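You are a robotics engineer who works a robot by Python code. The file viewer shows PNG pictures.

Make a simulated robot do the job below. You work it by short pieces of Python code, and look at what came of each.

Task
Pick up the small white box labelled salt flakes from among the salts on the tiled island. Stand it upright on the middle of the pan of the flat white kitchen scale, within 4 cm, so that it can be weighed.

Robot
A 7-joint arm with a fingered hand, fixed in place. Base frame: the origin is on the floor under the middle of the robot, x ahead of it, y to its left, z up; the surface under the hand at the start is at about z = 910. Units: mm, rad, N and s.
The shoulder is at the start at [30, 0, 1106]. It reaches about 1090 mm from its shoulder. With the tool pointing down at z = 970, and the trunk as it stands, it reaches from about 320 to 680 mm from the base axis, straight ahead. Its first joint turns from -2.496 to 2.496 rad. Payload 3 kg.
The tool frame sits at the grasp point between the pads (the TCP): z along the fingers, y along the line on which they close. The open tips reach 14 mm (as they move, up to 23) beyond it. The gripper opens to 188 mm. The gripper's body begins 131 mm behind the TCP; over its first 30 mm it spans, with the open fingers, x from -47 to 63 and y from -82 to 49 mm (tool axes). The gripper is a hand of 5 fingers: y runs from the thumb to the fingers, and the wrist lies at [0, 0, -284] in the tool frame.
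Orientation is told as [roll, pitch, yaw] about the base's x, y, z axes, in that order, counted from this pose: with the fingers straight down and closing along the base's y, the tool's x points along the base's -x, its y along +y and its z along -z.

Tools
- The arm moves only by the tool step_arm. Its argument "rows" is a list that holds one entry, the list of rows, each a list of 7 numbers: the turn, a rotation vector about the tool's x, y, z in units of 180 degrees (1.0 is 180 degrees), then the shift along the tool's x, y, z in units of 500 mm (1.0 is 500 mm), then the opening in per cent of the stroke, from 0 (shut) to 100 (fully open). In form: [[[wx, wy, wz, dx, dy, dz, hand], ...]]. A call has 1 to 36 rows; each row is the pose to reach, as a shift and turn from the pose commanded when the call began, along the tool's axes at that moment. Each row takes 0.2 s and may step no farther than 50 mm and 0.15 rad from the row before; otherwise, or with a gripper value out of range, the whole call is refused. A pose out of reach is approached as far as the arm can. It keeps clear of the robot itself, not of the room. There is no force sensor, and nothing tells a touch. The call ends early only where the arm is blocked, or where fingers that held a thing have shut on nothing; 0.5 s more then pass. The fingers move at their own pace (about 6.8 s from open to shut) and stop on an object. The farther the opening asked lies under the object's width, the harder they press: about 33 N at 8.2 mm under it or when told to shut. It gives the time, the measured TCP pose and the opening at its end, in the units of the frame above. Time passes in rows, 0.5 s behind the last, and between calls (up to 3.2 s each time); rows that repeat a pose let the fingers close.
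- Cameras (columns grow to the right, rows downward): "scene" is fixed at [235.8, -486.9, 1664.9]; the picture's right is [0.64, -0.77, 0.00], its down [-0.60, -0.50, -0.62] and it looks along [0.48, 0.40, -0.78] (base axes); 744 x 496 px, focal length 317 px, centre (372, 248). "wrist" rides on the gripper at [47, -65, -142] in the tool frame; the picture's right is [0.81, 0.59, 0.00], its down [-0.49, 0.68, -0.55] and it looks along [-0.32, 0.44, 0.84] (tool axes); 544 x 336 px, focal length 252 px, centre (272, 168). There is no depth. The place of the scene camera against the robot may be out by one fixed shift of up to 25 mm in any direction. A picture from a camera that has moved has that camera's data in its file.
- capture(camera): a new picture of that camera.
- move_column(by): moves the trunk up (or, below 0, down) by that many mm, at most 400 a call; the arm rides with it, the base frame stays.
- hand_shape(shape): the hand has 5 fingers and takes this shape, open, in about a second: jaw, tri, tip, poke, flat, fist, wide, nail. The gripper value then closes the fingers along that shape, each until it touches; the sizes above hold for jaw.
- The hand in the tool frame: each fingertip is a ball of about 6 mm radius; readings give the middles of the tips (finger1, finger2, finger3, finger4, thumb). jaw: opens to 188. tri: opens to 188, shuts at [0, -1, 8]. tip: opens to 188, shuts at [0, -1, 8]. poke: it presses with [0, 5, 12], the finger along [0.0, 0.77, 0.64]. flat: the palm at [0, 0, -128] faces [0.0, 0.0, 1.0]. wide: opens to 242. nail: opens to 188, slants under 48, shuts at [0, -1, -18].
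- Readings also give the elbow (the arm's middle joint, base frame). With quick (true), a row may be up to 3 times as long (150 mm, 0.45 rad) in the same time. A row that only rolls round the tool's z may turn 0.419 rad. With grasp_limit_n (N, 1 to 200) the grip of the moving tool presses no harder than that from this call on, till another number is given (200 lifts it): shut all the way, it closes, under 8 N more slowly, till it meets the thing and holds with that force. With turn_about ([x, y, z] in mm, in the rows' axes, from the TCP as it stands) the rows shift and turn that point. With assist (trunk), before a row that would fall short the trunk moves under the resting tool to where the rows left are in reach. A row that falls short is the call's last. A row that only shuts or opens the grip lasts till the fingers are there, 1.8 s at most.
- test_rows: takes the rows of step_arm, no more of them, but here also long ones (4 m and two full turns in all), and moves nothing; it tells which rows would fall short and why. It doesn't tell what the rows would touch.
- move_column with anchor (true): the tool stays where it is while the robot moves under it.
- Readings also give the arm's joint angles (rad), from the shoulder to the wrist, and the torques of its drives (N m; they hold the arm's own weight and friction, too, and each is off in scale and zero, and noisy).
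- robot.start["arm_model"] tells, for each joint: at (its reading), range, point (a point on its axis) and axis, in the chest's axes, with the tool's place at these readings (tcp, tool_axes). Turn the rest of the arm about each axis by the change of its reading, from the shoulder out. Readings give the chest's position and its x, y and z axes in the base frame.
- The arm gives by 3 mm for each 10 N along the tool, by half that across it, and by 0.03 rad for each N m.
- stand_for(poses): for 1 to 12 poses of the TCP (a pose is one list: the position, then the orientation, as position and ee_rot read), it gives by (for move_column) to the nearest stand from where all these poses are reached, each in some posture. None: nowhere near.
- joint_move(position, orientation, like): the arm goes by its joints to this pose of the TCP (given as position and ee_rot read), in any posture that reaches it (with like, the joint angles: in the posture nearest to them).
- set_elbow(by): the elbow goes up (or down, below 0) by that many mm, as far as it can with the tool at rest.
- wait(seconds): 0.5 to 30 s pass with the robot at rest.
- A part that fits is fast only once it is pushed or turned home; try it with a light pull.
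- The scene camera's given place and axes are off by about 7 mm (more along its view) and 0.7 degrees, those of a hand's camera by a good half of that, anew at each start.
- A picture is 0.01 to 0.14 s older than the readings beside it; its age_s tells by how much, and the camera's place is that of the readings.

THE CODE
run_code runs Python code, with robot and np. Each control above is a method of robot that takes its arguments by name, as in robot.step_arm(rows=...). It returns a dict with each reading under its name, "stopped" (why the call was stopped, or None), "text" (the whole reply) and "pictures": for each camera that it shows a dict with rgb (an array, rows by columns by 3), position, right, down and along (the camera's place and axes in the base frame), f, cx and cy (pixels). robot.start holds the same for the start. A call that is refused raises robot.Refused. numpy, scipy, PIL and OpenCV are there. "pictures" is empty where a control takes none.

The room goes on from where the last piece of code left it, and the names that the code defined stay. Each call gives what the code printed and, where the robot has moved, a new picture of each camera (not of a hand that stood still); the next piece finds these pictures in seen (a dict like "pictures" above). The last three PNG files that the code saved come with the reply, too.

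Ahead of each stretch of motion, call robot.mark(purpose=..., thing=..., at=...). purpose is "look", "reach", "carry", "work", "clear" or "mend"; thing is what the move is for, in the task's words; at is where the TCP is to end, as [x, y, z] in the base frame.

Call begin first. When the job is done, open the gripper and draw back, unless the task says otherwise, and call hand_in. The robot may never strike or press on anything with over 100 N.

Request:
begin()

```text
The code runs in /workdir/runs/start0.
time: 0.0
position: [464.9, 362.6, 1150.3]
ee_rot: [-0.002, 0.0, 0.0]
finger_gap: 187.8
shape: jaw
fingertips: [[94.4, -30.7, 8.3], [59.0, 80.9, 8.0], [-58.2, 80.6, 7.4], [-95.8, -31.3, 7.4], [-0.5, -99.3, 7.7]]
joint angles: [-0.59, 0.305, -0.066, 0.112, 0.082, 0.592, -0.86]
joint torques: [0.55, -14.35, 1.01, -4.23, 0.05, 0.25, 0.15]
elbow: [311.4, 226.8, 1485.2]
trunk travel left (down, up): [-215.0, 275.0]
chest position: [0.9, -0.6, 1191.6]
chest axes: [[1.0, 0.0, 0.0], [0.0, 1.0, 0.0], [0.0, 0.0, 1.0]]
at 0 s; pictures: scene, wrist
```

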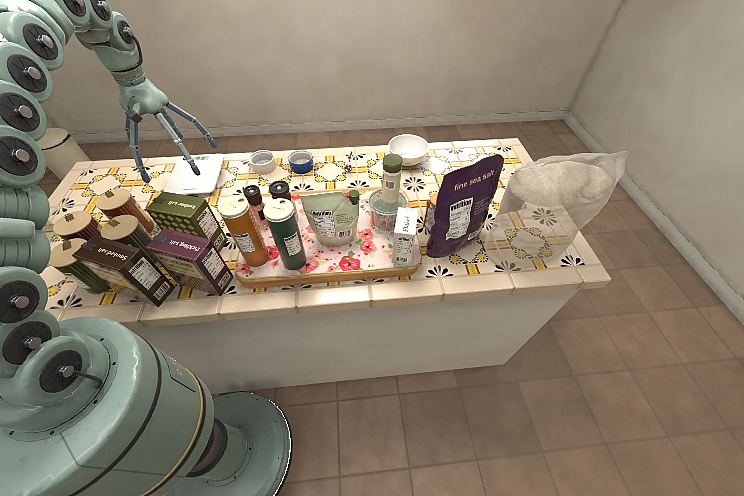

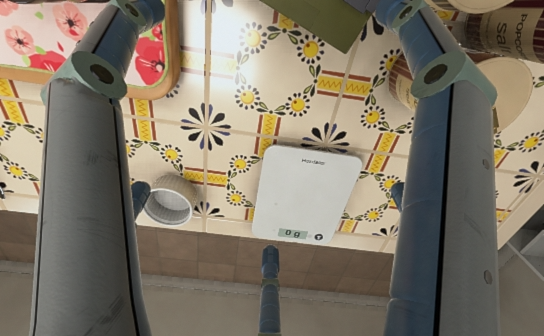

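```python
from PIL import Image
import cv2
st=robot.start
print(st.keys())
for k,v in st['pictures'].items():
    print(k,{a:b for a,b in v.items() if a!='rgb'})
print(st['arm_model'])
def crop(p,box,s,name):
    im=Image.fromarray(np.asarray(p['rgb']).astype(np.uint8)).crop(box)
    im=im.resize((im.width*s,im.height*s),Image.BICUBIC); im.save(name)
S=st['pictures']['scene'];W=st['pictures']['wrist']
crop(S,(350,140,470,290),7,'a.png')
crop(S,(130,130,330,310),5,'b.png')
crop(W,(0,0,544,336),2,'c.png')
```

```text
dict_keys(['stopped', 'text', 'time', 'position', 'ee_rot', 'finger_gap', 'shape', 'fingertips', 'joint angles', 'joint torques', 'elbow', 'trunk travel left (down, up)', 'chest position', 'chest axes', 'pictures', 'arm_model'])
scene {'position': array([ 235.8, -486.9, 1664.9]), 'right': array([ 0.6394, -0.7689,  0.    ]), 'down': array([-0.6029, -0.5014, -0.6206]), 'along': array([ 0.4771,  0.3968, -0.7842]), 'f': 317.4, 'cx': 372.0, 'cy': 248.0, 'age_s': 0.043}
wrist {'position': array([ 418.9,  298. , 1292.1]), 'right': array([-8.083e-01,  5.888e-01,  2.000e-04]), 'down': array([0.4936, 0.6776, 0.5451]), 'along': array([ 0.3208,  0.4407, -0.8384]), 'f': 252.3, 'cx': 272.0, 'cy': 168.0, 'age_s': 0.028}
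{'at': [-0.5901, 0.30526, -0.06545, 0.11153, 0.08151, 0.59149, -0.8601], 'range': [[-2.46091, 2.46091], [-0.41888, 0.64577], [-0.62832, 0.62832], [-0.29671, 0.64577], [-2.86234, 2.86234], [-0.68068, 0.68068], [-3.00197, 3.00197]], 'point': [[30.0, 0.0, -85.0], [74.0, 29.5, 107.5], [151.6, 86.2, 181.2], [309.6, 229.3, 292.7], [354.6, 268.1, 304.9], [464.5, 362.7, 243.1], [464.5, 362.7, 183.1]], 'axis': [[0.0, 0.0, -1.0], [-1.6695, 2.4925, 0.0], [1.0121, 0.6779, -1.5862], [-2.5513, 3.0643, -0.3182], [0.7421, 0.6389, 0.2025], [-1.9574, 2.2735, 0.0003], [-0.0001, 0.0, -1.0]], 'slides': [False, False, False, False, False, False, False], 'tcp': [464.5, 362.8, -40.7], 'tool_axes': [[-1.0, 0.0, 0.0001], [0.0, 1.0, 0.0], [-0.0001, 0.0, -1.0]]}
at 0 s; pictures: a.png, b.png, c.png
```

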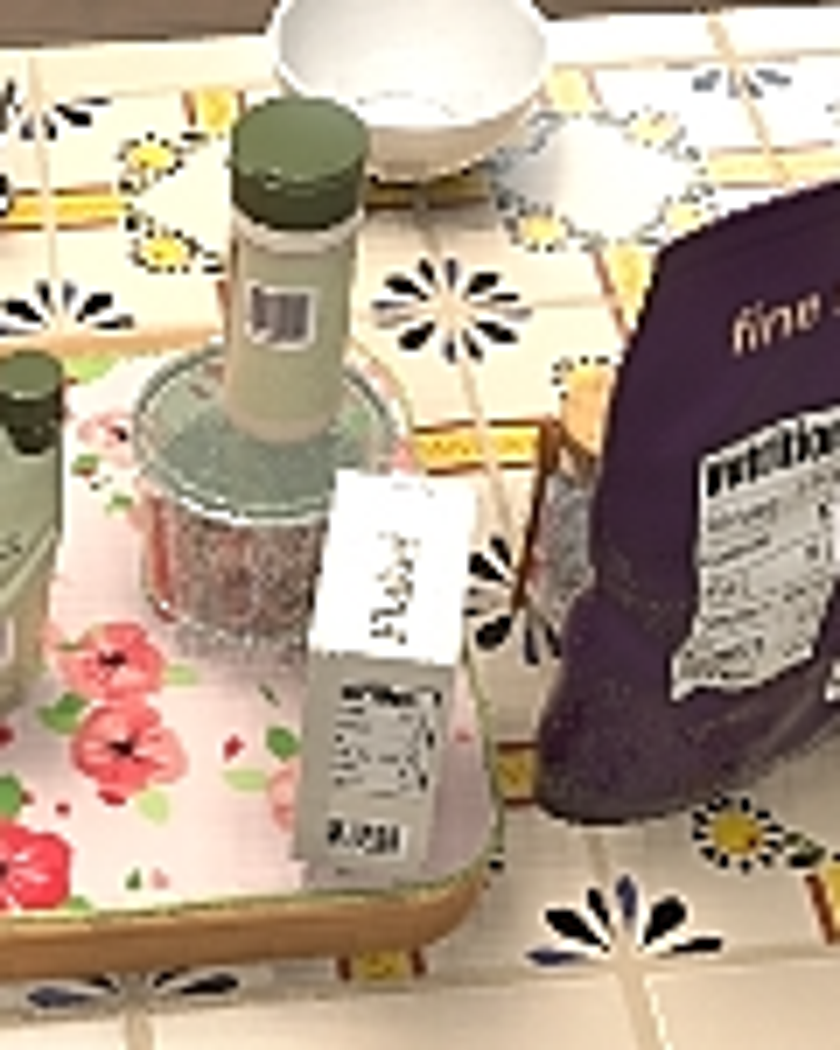

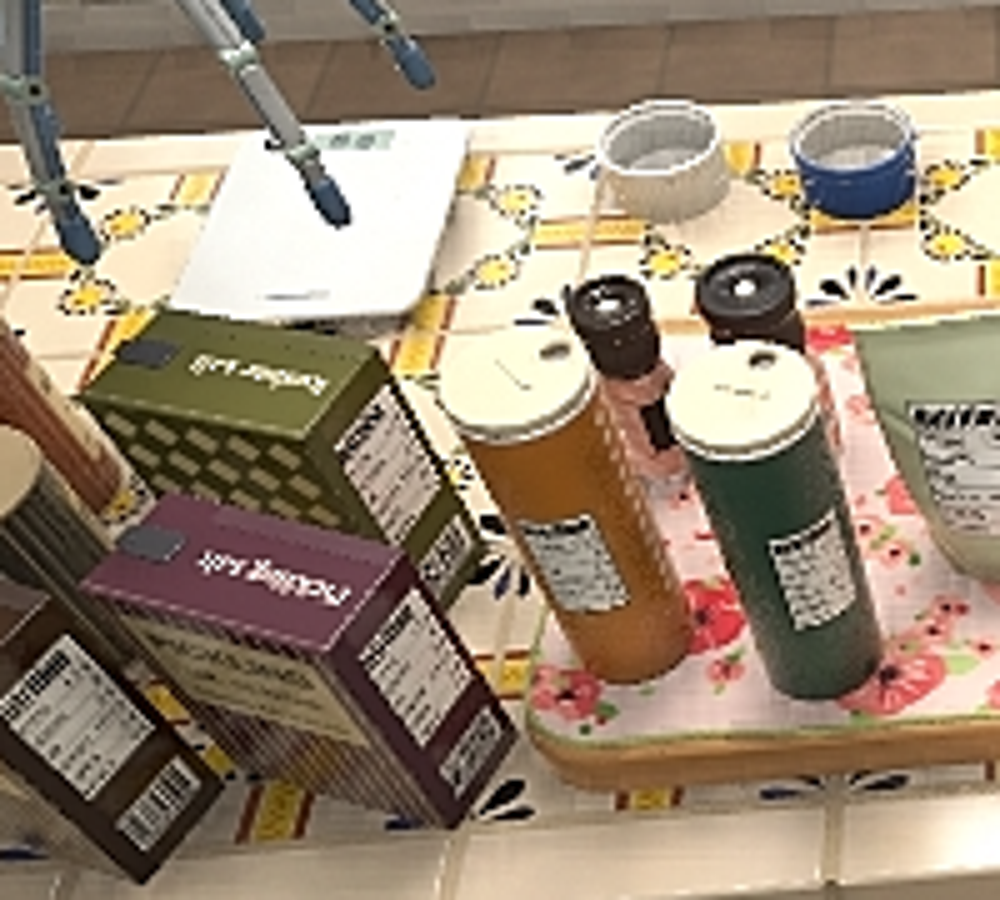

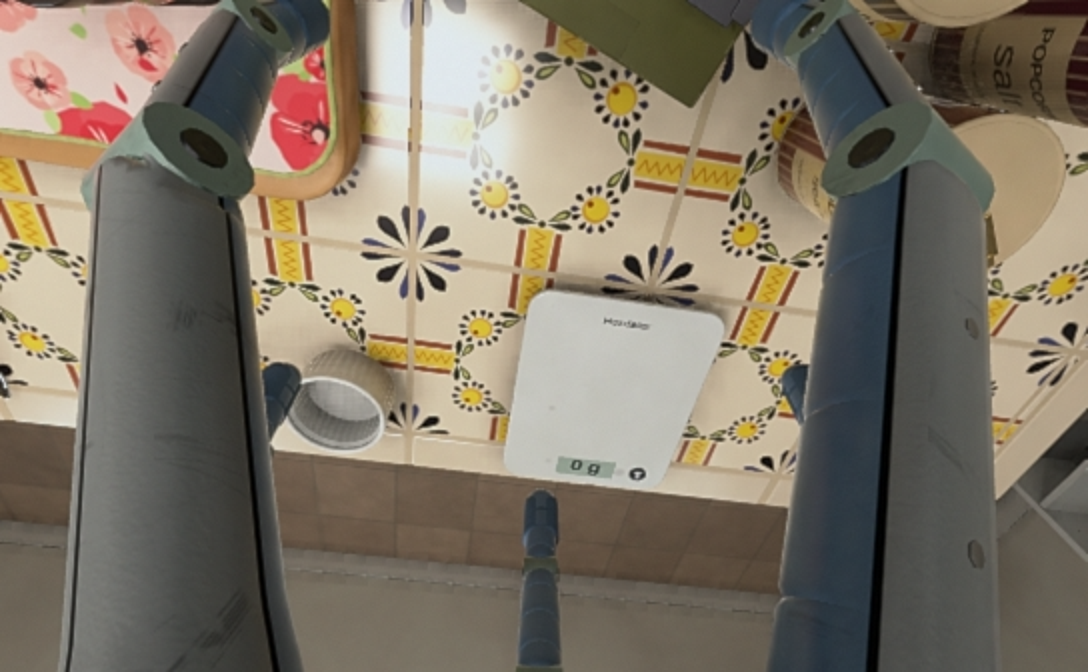

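```python
def ray(p,u,v):
    d=np.array(p['along'])+np.array(p['right'])*(u-p['cx'])/p['f']+np.array(p['down'])*(v-p['cy'])/p['f']
    return np.array(p['position']),d/np.linalg.norm(d)
def onz(p,u,v,z):
    o,d=ray(p,u,v); return o+d*(z-o[2])/d[2]
def proj(p,X):
    q=np.array(X,float)-np.array(p['position']); 
    zz=q@np.array(p['along'])
    return np.array([p['cx']+p['f']*(q@np.array(p['right']))/zz,p['cy']+p['f']*(q@np.array(p['down']))/zz]).T
def tri(obs):
    A=np.zeros((3,3));b=np.zeros(3);rs=[]
    for p,u,v in obs:
        o,d=ray(p,u,v);M=np.eye(3)-np.outer(d,d);A+=M;b+=M@o;rs.append((o,M))
    X=np.linalg.solve(A,b)
    return X,[np.linalg.norm(M@(X-o)) for o,M in rs]
np.set_printoptions(precision=1,suppress=True)
# scale corners
sc_s=[(130+165/5,130+308/5),(130+420/5,130+318/5),(130+472/5,130+120/5),(130+255/5,130+122/5)]
sc_w=[(728/2,312/2),(532/2,288/2),(500/2,474/2),(660/2,490/2)]
for a,b in zip(sc_s,sc_w):
    print(tri([(S,*a),(W,*b)]),onz(S,*a,930),onz(W,*b,930))
print('ramekin',tri([(S,130+660/5,130+137/5),(W,337/2,413/2)]))
# box
top=[(337,470),(475,482),(458,665),(308,650)]
bot=[(297,865),(425,880)]
for z in (1000,1020,1040,1060):
    print(z,[onz(S,350+u/7,140+v/7,z) for u,v in top])
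for z in (910,920,930):
    print(z,[onz(S,350+u/7,140+v/7,z) for u,v in bot])
imgs=[robot.capture(camera='scene')['pictures']['scene'] for i in range(8)]
S2=dict(S);S2['rgb']=np.mean([i['rgb'] for i in imgs],0)
crop(S2,(380,195,435,275),13,'a.png')
crop(S2,(280,120,540,310),4,'b.png')
```

```text
(array([412.2, 536.6, 966.3]), [np.float64(8.227483356979059), np.float64(8.227483356979105)]) [413.8 595.1 930. ] [420.  559.1 930. ]
(array([525.3, 440.5, 940.7]), [np.float64(8.833811077403027), np.float64(8.833811077402968)]) [520.  451.5 930. ] [538.1 445.3 930. ]
(array([654.4, 558.6, 974.3]), [np.float64(5.794096875958426), np.float64(5.794096875958328)]) [674.4 618.2 930. ] [695.3 599.9 930. ]
(array([545.4, 654.6, 984.9]), [np.float64(3.737351131887131), np.float64(3.737351131886881)]) [566.  744.5 930. ] [572.8 719.8 930. ]
ramekin (array([718.3, 422.5, 980.7]), [np.float64(0.4667017221962531), np.float64(0.46670172219613315)])
1000 [array([ 809.2, -111.2, 1000. ]), array([ 840.7, -160.4, 1000. ]), array([ 752.2, -213.4, 1000. ]), array([ 720.6, -163.1, 1000. ])]
1020 [array([ 791.9, -122.5, 1020. ]), array([ 822.5, -170.2, 1020. ]), array([ 736.6, -221.6, 1020. ]), array([ 706. , -172.9, 1020. ])]
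1040 [array([ 774.7, -133.8, 1040. ]), array([ 804.3, -180. , 1040. ]), array([ 721.1, -229.8, 1040. ]), array([ 691.4, -182.6, 1040. ])]
1060 [array([ 757.4, -145.1, 1060. ]), array([ 786.1, -189.8, 1060. ]), array([ 705.6, -238.1, 1060. ]), array([ 676.8, -192.4, 1060. ])]
910 [array([ 688.6, -187.9,  910. ]), array([ 716.5, -233.3,  910. ])]
920 [array([ 682.6, -191.8,  920. ]), array([ 710.2, -236.7,  920. ])]
930 [array([ 676.6, -195.8,  930. ]), array([ 703.8, -240.1,  930. ])]
at 0 s; pictures: a.png, b.png
```

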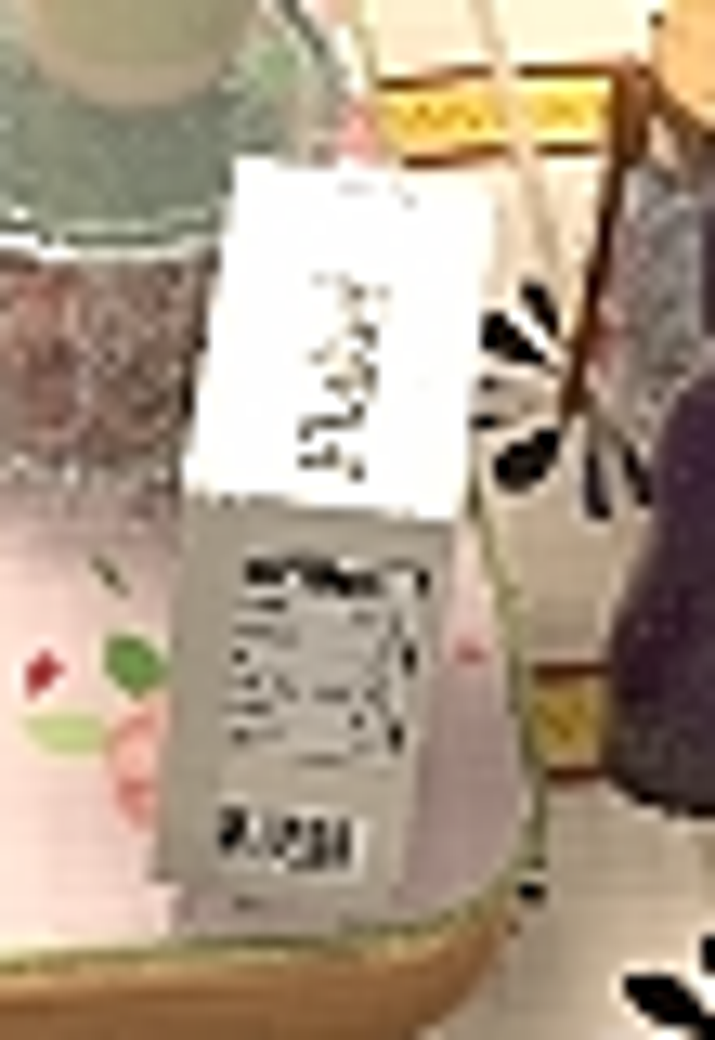

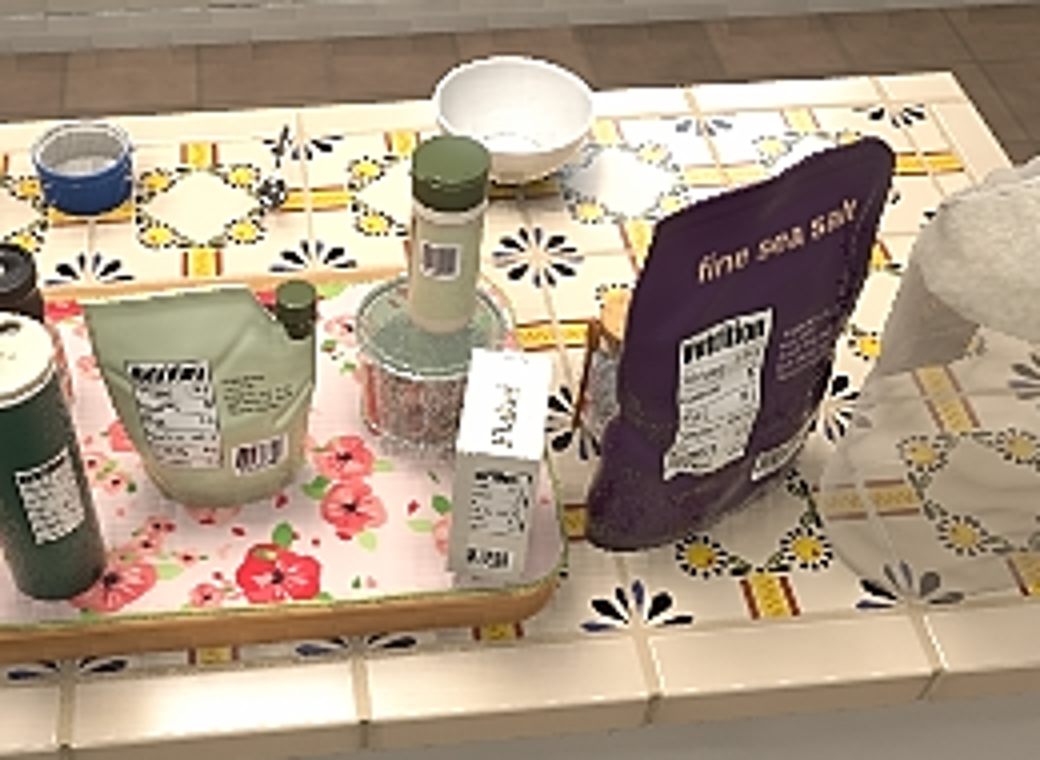

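```python
def ortho(p,z,xr,yr,res=1.0):
    xs=np.arange(xr[1],xr[0],-res);ys=np.arange(yr[1],yr[0],-res)
    Y,X=np.meshgrid(ys,xs)
    P=np.stack([X,Y,np.full_like(X,z,dtype=float)],-1).reshape(-1,3)
    uv=proj(p,P).reshape(len(xs),len(ys),2).astype(np.float32)
    return cv2.remap(np.asarray(p['rgb']).astype(np.uint8),uv[...,0],uv[...,1],cv2.INTER_CUBIC)
def grid(im,xr,yr,res=1.0,step=100):
    im=np.ascontiguousarray(im)
    for x in range(int(np.ceil(xr[0]/step))*step,xr[1],step):
        r=int((xr[1]-x)/res);cv2.line(im,(0,r),(im.shape[1],r),(0,255,255),1);cv2.putText(im,str(x),(2,r-2),0,0.45,(255,0,0),1)
    for y in range(int(np.ceil(yr[0]/step))*step,yr[1],step):
        c=int((yr[1]-y)/res);cv2.line(im,(c,0),(c,im.shape[0]),(0,255,255),1);cv2.putText(im,str(y),(c+2,12),0,0.45,(255,0,0),1)
    return im
xr=(300,900);yr=(150,850)
Image.fromarray(grid(ortho(S2,910,xr,yr,0.7),xr,yr,0.7)).save('a.png')
Image.fromarray(grid(ortho(W,910,xr,yr,0.7),xr,yr,0.7)).save('b.png')
xr=(0,1500);yr=(-700,1100)
Image.fromarray(grid(ortho(S2,910,xr,yr,1.5),xr,yr,1.5)).save('c.png')
```

```text
at 0 s; pictures: a.png, b.png, c.png
```

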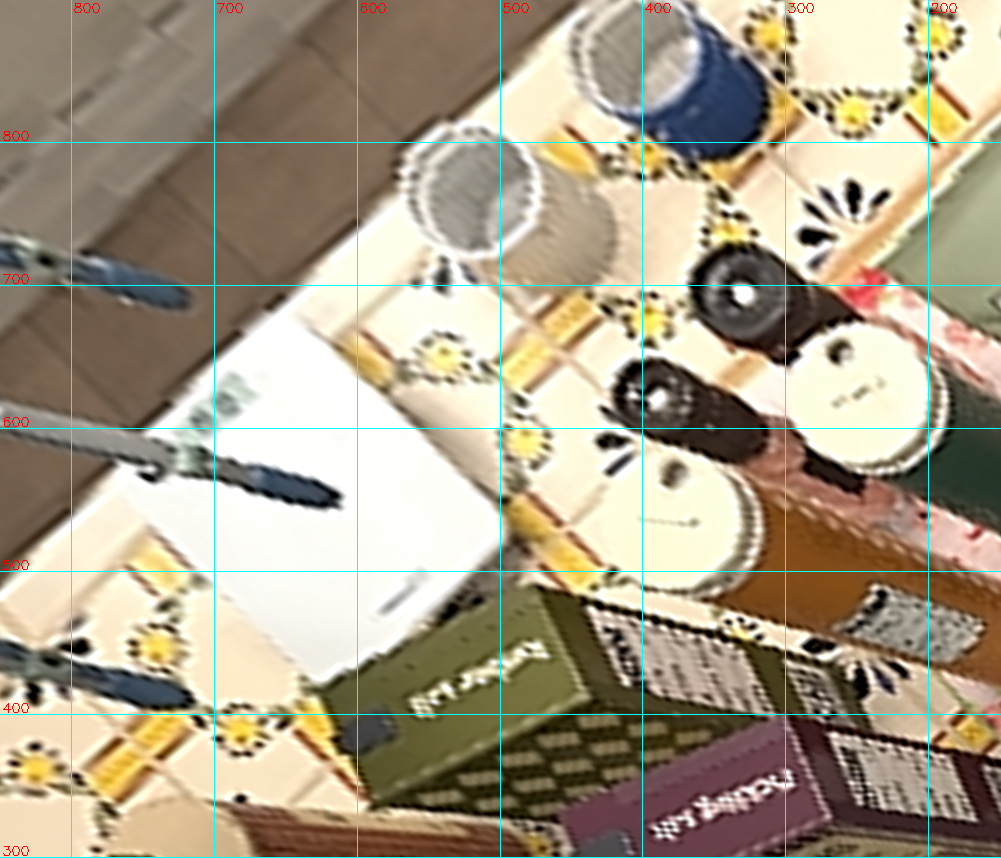

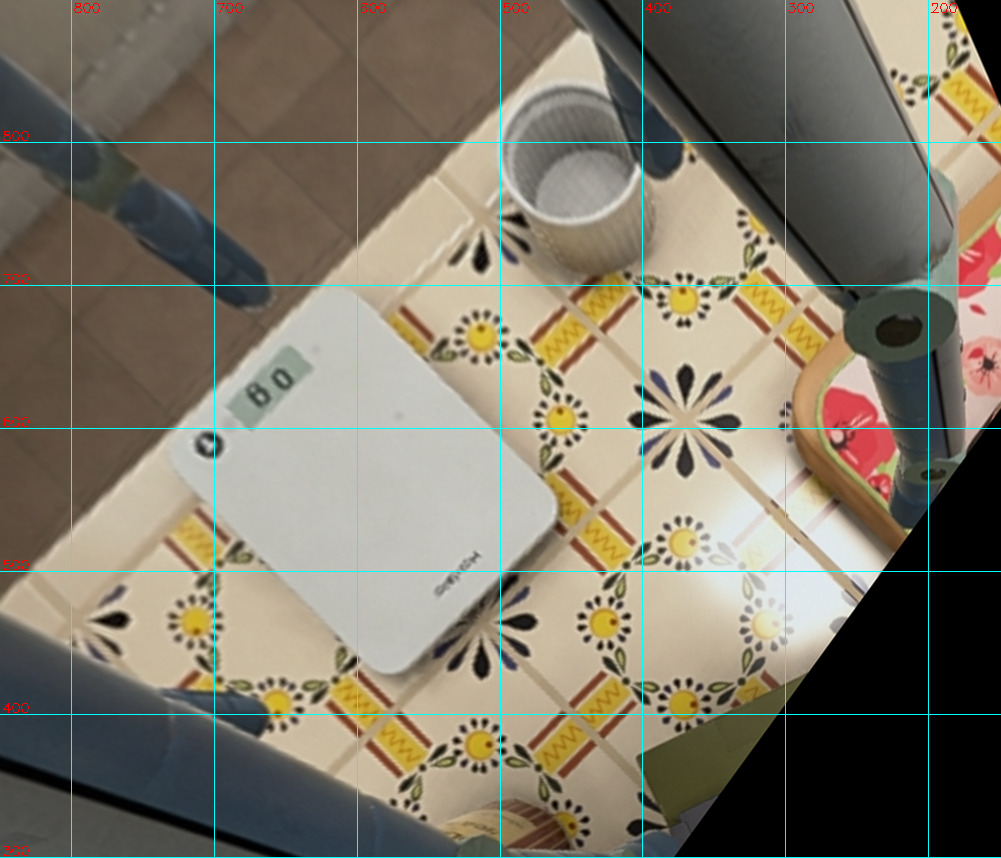

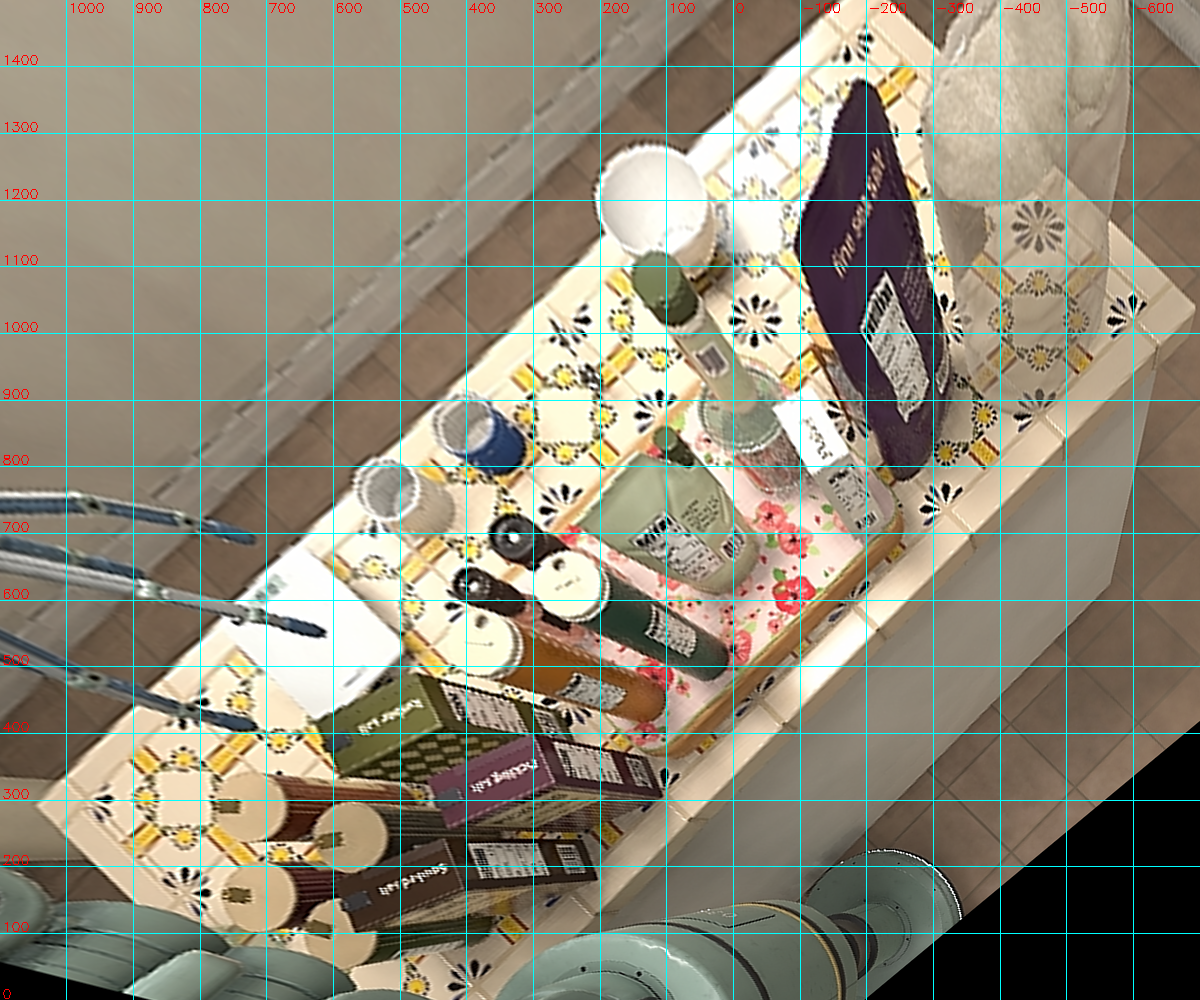

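```python
def height(p,bot,top,zb):
    B=onz(p,*bot,zb);o,d=ray(p,*top)
    t=((B-o)[:2]@d[:2])/(d[:2]@d[:2]);T=o+t*d
    return B,T
print('kosher',height(S,(130+483/5,130+550/5),(130+375/5,130+345/5),910))
print('pickling',height(S,(130+515/5,130+740/5),(130+402/5,130+552/5),910))
print('green can',height(S,(130+830/5,130+700/5),(130+750/5,130+450/5),922))
print('box',height(S,(380+155/13,195+880/13),(380+185/13,195+492/13),922),height(S,(380+392/13,195+903/13),(380+458/13,195+520/13),922))
print('jar',height(S,(350+250/7,140+660/7),(350+265/7,140+522/7),922))
print('purple',height(S,(280+600/4,120+545/4),(280+660/4,120+222/4),910))
print(robot.stand_for(poses=[[745,-205,1020,0,0,0.55],[745,-205,1230,0,0,0.55],[555,580,1030,0,0,0.8],[555,580,1200,0,0,0.8],[700,200,1300,0,0,0.7]]))
for ps in ([745,-205,1020,0,0,0.55],[745,-205,1300,0,0,0.55],[555,580,1030,0,0,0.8],[555,580,1200,0,0,0.8],[555,580,1300,0,0,0.8]):
    print(ps,robot.stand_for(poses=[ps])['text'])
crop(S2,(80,20,240,200),6,'a.png')
```

```text
kosher (array([431.6, 261.2, 910. ]), array([ 434.6,  260.4, 1079.5]))
pickling (array([361.3, 127.6, 910. ]), array([ 363.2,  127.2, 1074.5]))
green can (array([489.2,   3.6, 922. ]), array([ 490.4,    3. , 1126.6]))
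box (array([ 683. , -189.6,  922. ]), array([ 682.7, -189.2, 1052.5])) (array([ 711.4, -233.6,  922. ]), array([ 711.8, -234.2, 1051.6]))
jar (array([ 756.4, -109. ,  922. ]), array([ 758.3, -111.6, 1008.9]))
purple (array([ 781.2, -257.4,  910. ]), array([ 777.6, -249.1, 1208.1]))
{'stopped': None, 'text': 'by: None', 'by': None, 'pictures': {}}
[745, -205, 1020, 0, 0, 0.55] by: None
[745, -205, 1300, 0, 0, 0.55] by: None
[555, 580, 1030, 0, 0, 0.8] by: None
[555, 580, 1200, 0, 0, 0.8] by: None
[555, 580, 1300, 0, 0, 0.8] by: None
at 0 s; pictures: scene, wrist, a.png
```

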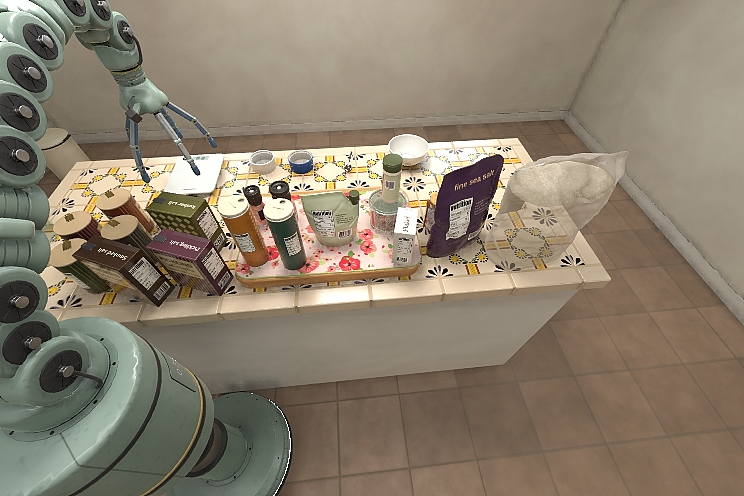

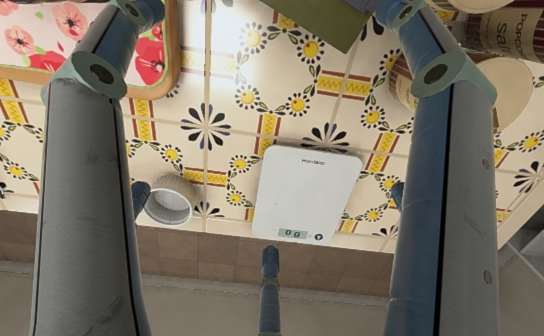

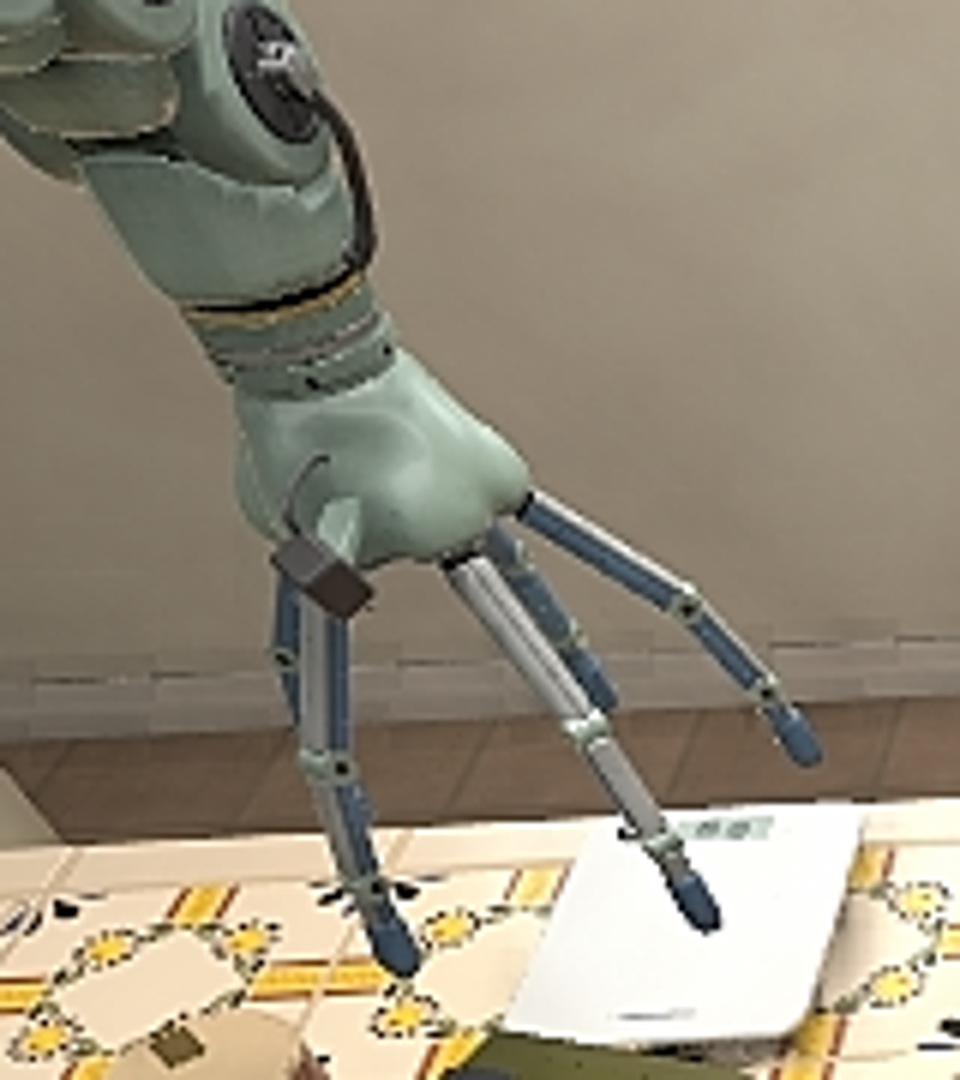

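```python
from scipy.spatial.transform import Rotation as Rot, Slerp
R0=np.diag([-1.,1,-1])
def Rof(e): return Rot.from_euler('xyz',e).as_matrix()@R0
def eof(R): return Rot.from_matrix(R@R0.T).as_euler('xyz')
for td in (25,30,35,40,45,55):
    t=np.radians(td)
    g=np.array([738,-208,1015.]);e=[0,-t,0.55];z=Rof(e)[:,2]
    e2=[0,-t,0.8];pl=np.array([555,575,1025.]);z2=Rof(e2)[:,2]
    P=[list(g)+e,list(g-200*z)+e,[690,-220,1270]+e,[680,180,1280,0,-t,0.68],list(pl+[0,0,150])+e2,list(pl)+e2,list(pl-170*z2)+e2]
    P=[[float(a) for a in p] for p in P]
    print(td,robot.stand_for(poses=P)['by'],[robot.stand_for(poses=[p])['by'] for p in P])
```

```text
25 None [None, 200.0, 200.0, 200.0, 200.0, 100.0, 100.0]
30 100.0 [100.0, 100.0, 200.0, 100.0, 200.0, 100.0, 0.0]
35 200.0 [100.0, 100.0, 200.0, 100.0, 100.0, 0.0, 0.0]
40 100.0 [0.0, 0.0, 200.0, 0.0, 100.0, 0.0, 0.0]
45 100.0 [0.0, 0.0, 100.0, 0.0, 0.0, 0.0, 0.0]
55 0.0 [0.0, 0.0, 100.0, 0.0, 0.0, 0.0, 0.0]
at 0 s; pictures: scene, wrist
```

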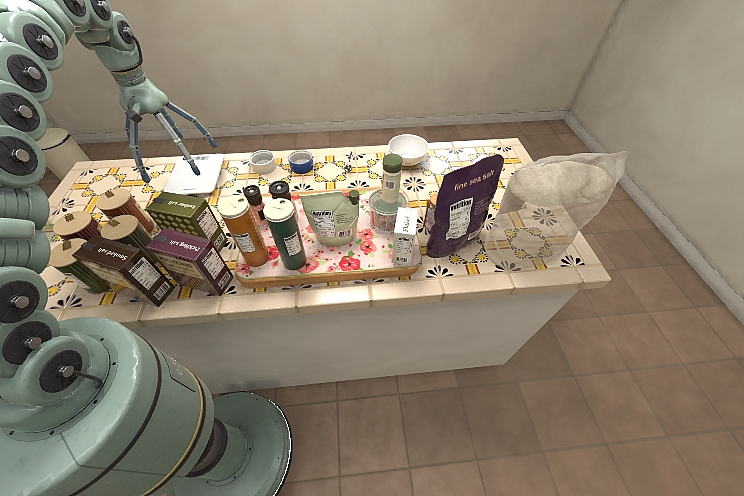

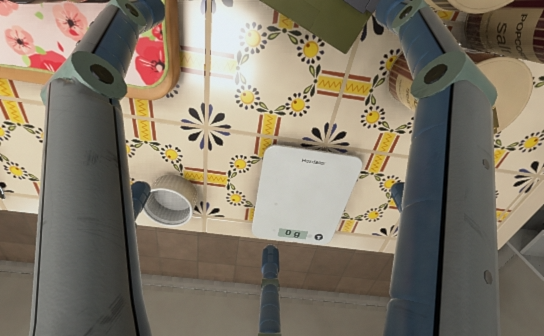

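```python
from scipy.interpolate import PchipInterpolator, CubicSpline
cmd={'p':np.array(st['position'],float),'R':Rof([0,0,0]),'g':100.}
def relrow(p,R,g,c=None):
    c=c or cmd
    w=Rot.from_matrix(c['R'].T@R).as_rotvec()/np.pi
    d=c['R'].T@(np.array(p,float)-c['p'])/500
    return [float(a) for a in list(w)+list(d)+[g]]
for td in (33,37,41):
  for up in (100,150,200):
    t=np.radians(td)
    g=np.array([738,-208,1015.]);e=[0,-t,0.55];z=Rof(e)[:,2]
    e2=[0,-t,0.8];pl=np.array([555,575,1025.]);z2=Rof(e2)[:,2]
    P=[([590,100,1290],[0,-t*.5,0.2]),([600,-130,1260],[0,-t*.9,0.45]),(g-200*z,e),(g,e),(g+[-10,-10,100],e),([690,-200,1230],e),([690,-50,1275],[0,-t,0.6]),([670,200,1275],[0,-t,0.68]),(pl+[0,0,120],e2),(pl,e2),(pl-170*z2,e2)]
    rows=[relrow(np.array(p)-[0,0,up],Rof(e_),50) for p,e_ in P]
    print(td,up,robot.test_rows(rows=[rows])['text'])
```

```text
33 100 every row is in reach
fingertips at the last pose, as now bent (base frame): [[460.0, 433.0, 1010.0], [401.0, 533.0, 1029.0], [469.0, 604.0, 1093.0], [571.0, 547.0, 1113.0], [565.0, 442.0, 1061.0]]
33 150 would fall short: row 3, 4 (row 3: joint 7 at its end (1 is at the shoulder); short by 12.0 mm and 0.017 rad; another posture of the arm reaches the last pose; with assist the robot looks for a place from which the rows are in reach)
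fingertips at the last pose, as now bent (base frame): [[460.0, 433.0, 960.0], [401.0, 533.0, 979.0], [469.0, 604.0, 1043.0], [571.0, 547.0, 1063.0], [565.0, 442.0, 1011.0]]
33 200 would fall short: row 3, 4, 5, 6 (row 3: joint 7 at its end (1 is at the shoulder); short by 49.0 mm and 0.035 rad; another posture of the arm reaches the last pose; with assist the robot looks for a place from which the rows are in reach)
fingertips at the last pose, as now bent (base frame): [[460.0, 433.0, 910.0], [401.0, 533.0, 929.0], [469.0, 604.0, 993.0], [571.0, 547.0, 1013.0], [565.0, 442.0, 961.0]]
37 100 would fall short: row 3, 4, 5 (row 3: joint 7 at its end (1 is at the shoulder); short by 29.0 mm and 0.017 rad; another posture of the arm reaches the last pose; with assist the robot looks for a place from which the rows are in reach)
fingertips at the last pose, as now bent (base frame): [[456.0, 429.0, 998.0], [396.0, 528.0, 1019.0], [461.0, 595.0, 1090.0], [562.0, 538.0, 1112.0], [558.0, 436.0, 1055.0]]
37 150 would fall short: row 3, 4, 5, 6 (row 3: joint 7 at its end (1 is at the shoulder); short by 52.0 mm and 0.052 rad; another posture of the arm reaches the last pose; with assist the robot looks for a place from which the rows are in reach)
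fingertips at the last pose, as now bent (base frame): [[456.0, 429.0, 948.0], [396.0, 528.0, 969.0], [461.0, 595.0, 1040.0], [562.0, 538.0, 1062.0], [558.0, 436.0, 1005.0]]
37 200 would fall short: row 3, 4, 5, 6 (row 3: joint 3, 7 at its end (1 is at the shoulder); short by 73.0 mm and 0.07 rad; another posture of the arm reaches the last pose; with assist the robot looks for a place from which the rows are in reach)
fingertips at the last pose, as now bent (base frame): [[456.0, 429.0, 898.0], [396.0, 528.0, 919.0], [461.0, 595.0, 990.0], [562.0, 538.0, 1012.0], [558.0, 436.0, 955.0]]
41 100 would fall short: row 3, 4, 5, 6 (row 3: joint 7 at its end (1 is at the shoulder); short by 55.0 mm and 0.052 rad; another posture of the arm reaches the last pose; with assist the robot looks for a place from which the rows are in reach)
fingertips at the last pose, as now bent (base frame): [[453.0, 426.0, 985.0], [391.0, 523.0, 1009.0], [453.0, 587.0, 1086.0], [553.0, 529.0, 1110.0], [552.0, 429.0, 1048.0]]
41 150 would fall short: row 3, 4, 5, 6 (row 3: joint 3, 7 at its end (1 is at the shoulder); short by 74.0 mm and 0.052 rad; another posture of the arm reaches the last pose; with assist the robot looks for a place from which the rows are in reach)
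fingertips at the last pose, as now bent (base frame): [[453.0, 426.0, 935.0], [391.0, 523.0, 959.0], [453.0, 587.0, 1036.0], [553.0, 529.0, 1060.0], [552.0, 429.0, 998.0]]
41 200 would fall short: row 3, 4, 5, 6, 7, 11 (row 3: joint 3, 7 at its end (1 is at the shoulder); short by 97.0 mm and 0.087 rad; another posture of the arm reaches the last pose; with assist the robot looks for a place from which the rows are in reach)
fingertips at the last pose, as now bent (base frame): [[453.0, 426.0, 885.0], [391.0, 523.0, 909.0], [453.0, 587.0, 986.0], [553.0, 529.0, 1010.0], [552.0, 429.0, 948.0]]
at 0 s; pictures: scene, wrist
```

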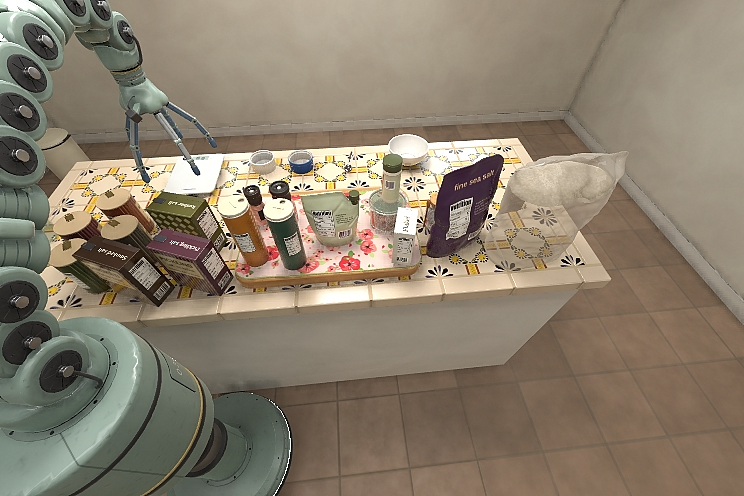

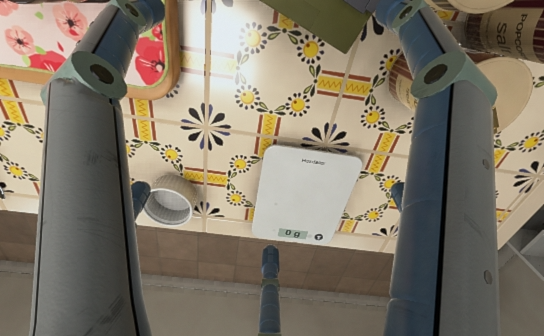

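```python
from scipy.optimize import least_squares
M=st['arm_model'];q0=np.array(M['at']);rng=np.array(M['range'])
def fk(q,up=0):
    p=np.array(M['tcp'],float);R=np.array(M['tool_axes']).T
    for i in range(6,-1,-1):
        Ri=Rot.from_rotvec(np.array(M['axis'][i])*(q[i]-q0[i])).as_matrix();c=np.array(M['point'][i])
        p=c+Ri@(p-c);R=Ri@R
    return p+np.array([0,0,1191.3+up]),R
def ik(p,R,up,qi=None,w=2.):
    mid=rng.mean(1);hw=(rng[:,1]-rng[:,0])/2
    def f(q):
        a,b=fk(q,up);return np.r_[a-p,300*Rot.from_matrix(b@R.T).as_rotvec(),w*((q-mid)/hw)**5]
    r=least_squares(f,qi if qi is not None else np.array([.4,.35,0,.15,.8,.45,-2.5]),bounds=(rng[:,0],rng[:,1]))
    return r.x,np.linalg.norm(r.fun[:6])
np.set_printoptions(precision=2,suppress=True)
for td in (28,31,34):
  for up in (30,70,110):
    t=np.radians(td)
    g=np.array([738,-208,1015.]);e=[0,-t,0.55];z=Rof(e)[:,2]
    e2=[0,-t,0.8];pl=np.array([555,575,1025.])
    print(td,up)
    for nm,p,e_ in (('pre',g-150*z,e),('g',g,e),('lift',np.array([670,-150,1230.]),[0,-t,0.3]),('mid',np.array([660,150,1270.]),[0,-t,0.4]),('pl',pl,e2),('pl+',pl+[0,0,60],e2)):
        q,er=ik(p,Rof(e_),up);print('   ',nm,q,round(er,1))
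```

```text
28 30
    pre [ 0.55  0.44  0.03 -0.07  0.45  0.62 -2.56] 1.8
    g [ 0.46  0.52  0.03 -0.07  0.41  0.52 -2.56] 28.0
    lift [ 0.87  0.28 -0.29  0.09  0.67  0.48 -2.14] 0.0
    mid [-0.14  0.23 -0.02  0.18  0.14  0.42 -1.82] 0.0
    pl [-0.81  0.52 -0.01 -0.08 -0.02  0.46 -1.53] 18.9
    pl+ [-0.81  0.49 -0.01 -0.08 -0.02  0.5  -1.53] 16.6
28 70
    pre [ 0.62  0.46 -0.01 -0.05  0.45  0.58 -2.59] 0.1
    g [ 0.46  0.55  0.02 -0.07  0.42  0.49 -2.59] 32.6
    lift [ 0.95  0.29 -0.36  0.08  0.7   0.45 -2.14] 0.0
    mid [-0.23  0.25  0.04  0.2   0.06  0.37 -1.83] 0.0
    pl [-0.81  0.54 -0.01 -0.08 -0.02  0.44 -1.53] 23.2
    pl+ [-0.81  0.51 -0.01 -0.08 -0.02  0.47 -1.53] 17.6
28 110
    pre [ 0.65  0.48 -0.04 -0.05  0.45  0.55 -2.61] 0.1
    g [ 0.46  0.57  0.02 -0.07  0.42  0.47 -2.61] 39.3
    lift [ 0.97  0.31 -0.39  0.09  0.69  0.42 -2.16] 0.0
    mid [-0.35  0.26  0.14  0.21 -0.07  0.34 -1.84] 0.0
    pl [-0.81  0.57 -0.01 -0.08 -0.02  0.41 -1.53] 29.9
    pl+ [-0.81  0.53 -0.01 -0.08 -0.02  0.45 -1.53] 20.8
31 30
    pre [ 0.79  0.43 -0.1  -0.02  0.55  0.56 -2.57] 0.0
    g [ 0.48  0.53  0.03 -0.07  0.47  0.51 -2.59] 23.8
    lift [ 1.    0.27 -0.37  0.08  0.8   0.46 -2.15] 0.0
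    mid [-0.26  0.22  0.07  0.2   0.02  0.38 -1.83] 0.0
    pl [-0.82  0.52 -0.01 -0.08 -0.02  0.45 -1.53] 9.4
    pl+ [-0.82  0.49 -0.01 -0.08 -0.02  0.48 -1.53] 6.7
31 70
    pre [ 0.85  0.45 -0.14 -0.03  0.54  0.54 -2.57] 0.0
    g [ 0.48  0.55  0.03 -0.07  0.47  0.48 -2.62] 28.7
    lift [ 1.03  0.28 -0.4   0.1   0.81  0.42 -2.19] 0.0
    mid [-0.41  0.23  0.18  0.21 -0.14  0.34 -1.83] 0.0
    pl [-0.82  0.55 -0.01 -0.08 -0.02  0.42 -1.53] 14.1
    pl+ [-0.82  0.51 -0.01 -0.08 -0.02  0.46 -1.53] 8.0
31 110
    pre [ 0.86  0.48 -0.15 -0.04  0.51  0.53 -2.59] 0.0
    g [ 0.48  0.57  0.03 -0.07  0.47  0.46 -2.65] 35.8
    lift [ 1.02  0.3  -0.41  0.11  0.8   0.39 -2.24] 0.0
    mid [-0.47  0.25  0.23  0.22 -0.2   0.31 -1.84] 0.0
    pl [-0.82  0.57 -0.01 -0.08 -0.03  0.39 -1.53] 21.3
    pl+ [-0.82  0.53 -0.01 -0.08 -0.02  0.43 -1.53] 11.5
34 30
    pre [ 0.96  0.44 -0.19 -0.03  0.63  0.54 -2.55] 0.0
    g [ 0.49  0.53  0.03 -0.07  0.52  0.5  -2.63] 20.0
    lift [ 0.15  0.26  0.22  0.18  0.13  0.4  -2.42] 0.0
    mid [-0.43  0.21  0.2   0.21 -0.17  0.35 -1.83] 0.0
    pl [-0.82  0.52 -0.01 -0.08 -0.03  0.43 -1.53] 0.2
    pl+ [-0.81  0.46 -0.02 -0.02 -0.02  0.42 -1.52] 0.0
34 70
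    pre [ 0.99  0.46 -0.22 -0.04  0.6   0.53 -2.56] 0.0
    g [ 0.5   0.56  0.03 -0.07  0.52  0.47 -2.66] 25.4
    lift [ 0.07  0.27  0.28  0.18  0.08  0.37 -2.48] 0.0
    mid [-0.5   0.22  0.25  0.23 -0.25  0.31 -1.83] 0.0
    pl [-0.82  0.55 -0.01 -0.08 -0.03  0.41 -1.53] 5.3
    pl+ [-0.81  0.49 -0.02 -0.04 -0.02  0.41 -1.52] 0.0
34 110
    pre [ 0.99  0.49 -0.22 -0.05  0.56  0.51 -2.6 ] 0.0
    g [ 0.5   0.58  0.03 -0.07  0.53  0.45 -2.69] 33.0
    lift [ 0.04  0.3   0.32  0.19  0.1   0.34 -2.54] 0.0
    mid [-0.5   0.24  0.27  0.24 -0.25  0.27 -1.84] 0.0
    pl [-0.82  0.57 -0.01 -0.08 -0.03  0.38 -1.53] 13.0
    pl+ [-0.82  0.54 -0.01 -0.08 -0.03  0.42 -1.53] 2.5
at 0 s; pictures: none, as the robot has not moved
```

```python
import time
t0=time.time()
def short(txt): return txt.split('\n')[0][:130]
for td in (30,32,34,36):
  for up in (20,60,90,120):
    t=np.radians(td)
    out=[]
    for dg,dy in (([0,0,0],0),([12,-12,0],0.03),([0,0,-10],0.08)):
        g=np.array([738,-208,1018.])+dg;e=[0,-t,0.55+dy];z=Rof(e)[:,2]
        P=[([590,100,1270],[0,-t*.6,0.1]),([610,-130,1230],[0,-t*.9,0.35]),(g-140*z,e),(g-70*z,e),(g,e),(g+[-10,-5,60],e),([680,-160,1200],[0,-t,0.4]),([660,-40,1260],[0,-t,0.3]),([660,200,1260],[0,-t,0.5]),([570,540,1150],[0,-t,0.8]),([555,575,1025],[0,-t,0.8])]
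        rows=[relrow(np.array(p)-[0,0,up],Rof(e_),50) for p,e_ in P]
        out.append(short(robot.test_rows(rows=[rows])['text']))
    print(td,up,*out,sep='\n    ')
print(time.time()-t0)
```

```text
30
    20
    every row is in reach
    would fall short: row 5, 6 (row 5: the arm can't take that pose from this posture; short by 57.0 mm and 0.0 rad; another posture o
    every row is in reach
30
    60
    every row is in reach
    would fall short: row 5, 6 (row 5: the arm can't take that pose from this posture; short by 24.0 mm and 0.0 rad; another posture o
    every row is in reach
30
    90
    every row is in reach
    would fall short: row 5, 6 (row 5: the arm can't take that pose from this posture; short by 24.0 mm and 0.0 rad; another posture o
    every row is in reach
30
    120
    every row is in reach
    would fall short: row 5, 6 (row 5: the arm can't take that pose from this posture; short by 28.0 mm and 0.0 rad; another posture o
    every row is in reach
32
    20
    every row is in reach
    would fall short: row 5, 6 (row 5: the arm can't take that pose from this posture; short by 13.0 mm and 0.0 rad; another posture o
    every row is in reach
32
    60
    every row is in reach
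    would fall short: row 5 (row 5: the arm can't take that pose from this posture; short by 10.0 mm and 0.0 rad; another posture of t
    every row is in reach
32
    90
    every row is in reach
    would fall short: row 5 (row 5: the arm can't take that pose from this posture; short by 11.0 mm and 0.0 rad; another posture of t
    every row is in reach
32
    120
    every row is in reach
    would fall short: row 5 (row 5: the arm can't take that pose from this posture; short by 17.0 mm and 0.0 rad; another posture of t
    every row is in reach
34
    20
    every row is in reach
    every row is in reach
    every row is in reach
34
    60
    every row is in reach
    every row is in reach
    every row is in reach
34
    90
    every row is in reach
    every row is in reach
    every row is in reach
34
    120
    every row is in reach
    every row is in reach
    every row is in reach
36
    20
    every row is in reach
    every row is in reach
    every row is in reach
36
    60
    every row is in reach
    every row is in reach
    every row is in reach
36
    90
    every row is in reach
    every row is in reach
    would fall short: row 3 (row 3: joint 7 at its end (1 is at the shoulder); short by 34.0 mm and 0.07 rad; another posture of the a
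36
    120
    would fall short: row 3, 4, 5, 6 (row 3: joint 7 at its end (1 is at the shoulder); short by 32.0 mm and 0.052 rad; another postur
    would fall short: row 3, 4, 5 (row 3: joint 7 at its end (1 is at the shoulder); short by 44.0 mm and 0.052 rad; another posture o
    would fall short: row 3, 4, 5, 6, 7 (row 3: joint 7 at its end (1 is at the shoulder); short by 56.0 mm and 0.087 rad; another pos
32.784743309020996
at 0 s; pictures: scene, wrist
```

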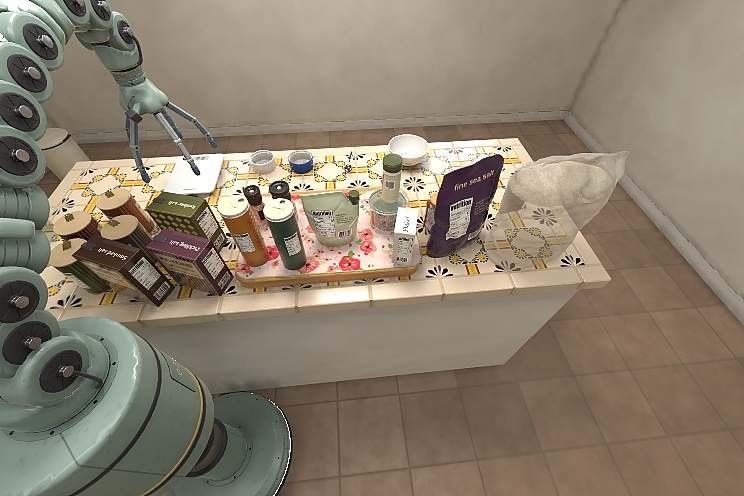

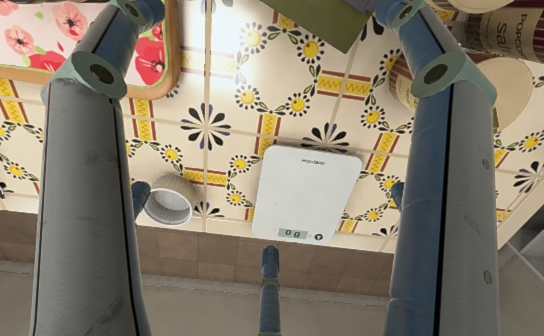

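```python
for td in (35,37):
  for up in (0,40):
    t=np.radians(td)
    out=[]
    for dg,dy in (([0,0,0],0),([12,-12,0],0.03),([0,0,-10],0.08)):
        g=np.array([738,-208,1018.])+dg;e=[0,-t,0.55+dy];z=Rof(e)[:,2]
        P=[([530,300,1230],[0,-t*.3,0.1]),([610,100,1260],[0,-t*.6,0.1]),([610,-130,1230],[0,-t*.9,0.35]),(g-140*z,e),(g-70*z,e),(g,e),(g+[-10,-5,60],e),([680,-160,1200],[0,-t,0.4]),([660,-40,1270],[0,-t,0.3]),([660,200,1270],[0,-t,0.5]),([570,540,1150],[0,-t,0.8]),([555,575,1025],[0,-t,0.8])]
        rows=[relrow(np.array(p)-[0,0,up],Rof(e_),50) for p,e_ in P]
        out.append(short(robot.test_rows(rows=[rows])['text']))
    print(td,up,*out,sep='\n    ')
# calibration
def o2w(c,r,xr=(300,900),yr=(150,850),res=0.7): return np.array([xr[1]-r*res,yr[1]-c*res,910.])
pairs=[((443,355),(481,337)),((525,441),(560,420)),((157,648),(196,621)),((241,731),(277,705)),((650,320),(683,299))]
obs=[(proj(S,o2w(*a)),o2w(*b)) for a,b in pairs]
tips=np.array(st['fingertips'])@Rof(st['ee_rot']).T+np.array(st['position'])
tp={0:(402,958),4:(705,915),3:(806,751),2:(603,697)}
for k,(u,v) in tp.items():
    obs.append((np.array([80+u/6-.5,20+v/6-.5]),tips[k]))
def adj(p,x):
    q=dict(p);Rr=Rot.from_rotvec(x[3:6]).as_matrix()
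    q['position']=np.array(p['position'])+x[:3]
    for k in('right','down','along'):q[k]=Rr@np.array(p[k])
    return q
# tile crossings in scene (from the wide top-down view)
fl=[(755,320),(655,412),(560,502),(943,503),(1127,315),(1038,228),(857,47),(186,880),(762,138)]
fl=[proj(S,o2w(c,r,(0,1500),(-700,1100),1.5)) for c,r in fl]
O=o2w(684,421);a1=o2w(481,622)-O;a2=o2w(483,217)-O
print(O,a1,a2,np.linalg.norm(a1),np.linalg.norm(a2))
ij=[np.round(np.linalg.lstsq(np.c_[a1,a2],onz(S,*u,910)+[13,-26,0]-O,rcond=None)[0]) for u in fl];print(ij)
def f(x):
    q=adj(S,x);r=[proj(q,X)-u for u,X in obs]
    Rz=Rot.from_rotvec([0,0,x[6]]).as_matrix()*(1+x[7])
    b1=Rz@a1;b2=np.array([b1[1],-b1[0],0])
    r+=[proj(q,O+i*b1+j*b2)-u for (i,j),u in zip(ij,fl)]
    return np.r_[np.ravel(r)/0.7,x[:3]/15,x[3:6]/0.01,x[6]/0.008,x[7]/0.015]
r=least_squares(f,np.zeros(8));print(r.x[:3],np.degrees(r.x[3:7]),r.x[7]*100,r.fun)
SC=adj(S2,r.x)
B,T=height(SC,(380+155/13-.5,195+880/13-.5),(380+185/13-.5,195+492/13-.5),920);print(B,T)
print([onz(SC,380+u/13-.5,195+v/13-.5,T[2]) for u,v in((237,157),(495,177),(458,520),(185,492))])
```

```text
35
    0
    every row is in reach
    every row is in reach
    every row is in reach
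35
    40
    every row is in reach
    every row is in reach
    every row is in reach
37
    0
    every row is in reach
    every row is in reach
    every row is in reach
37
    40
    every row is in reach
    every row is in reach
    every row is in reach
[605.3 371.2 910. ] [-140.7  142.1    0. ] [142.8 140.7   0. ] 199.97224807457647 200.4702721103556
[array([-3.,  0.]), array([-2.,  0.]), array([-1.,  0.]), array([-3., -2.]), array([-5., -2.]), array([-5., -1.]), array([-5.,  1.]), array([3., 0.]), array([-4.,  1.])]
[ -2.2   -3.87 -20.09] [ 0.27 -0.34 -0.87 -0.67] -1.9876299949192 [ 1.3  -0.1   1.87 -0.72  1.28 -0.09  0.82 -0.14  2.42 -1.44  0.66 -0.61
 -0.   -1.91  0.43 -0.95 -0.56  0.15 -0.6  -0.07  1.24  1.93 -0.53  3.34
 -2.82  1.63  1.7   3.34 -0.47 -1.23 -2.32 -3.16 -2.41  1.88 -2.09 -2.4
 -0.15 -0.26 -1.34  0.47 -0.58 -1.51 -1.46 -1.33]
[ 681.42 -200.27  920.  ] [ 681.28 -200.05 1046.92]
[array([ 762.9 , -153.23, 1046.92]), array([ 791.58, -198.24, 1046.92]), array([ 708.46, -245.23, 1046.92]), array([ 681.28, -200.05, 1046.92])]
at 0 s; pictures: scene, wrist
```

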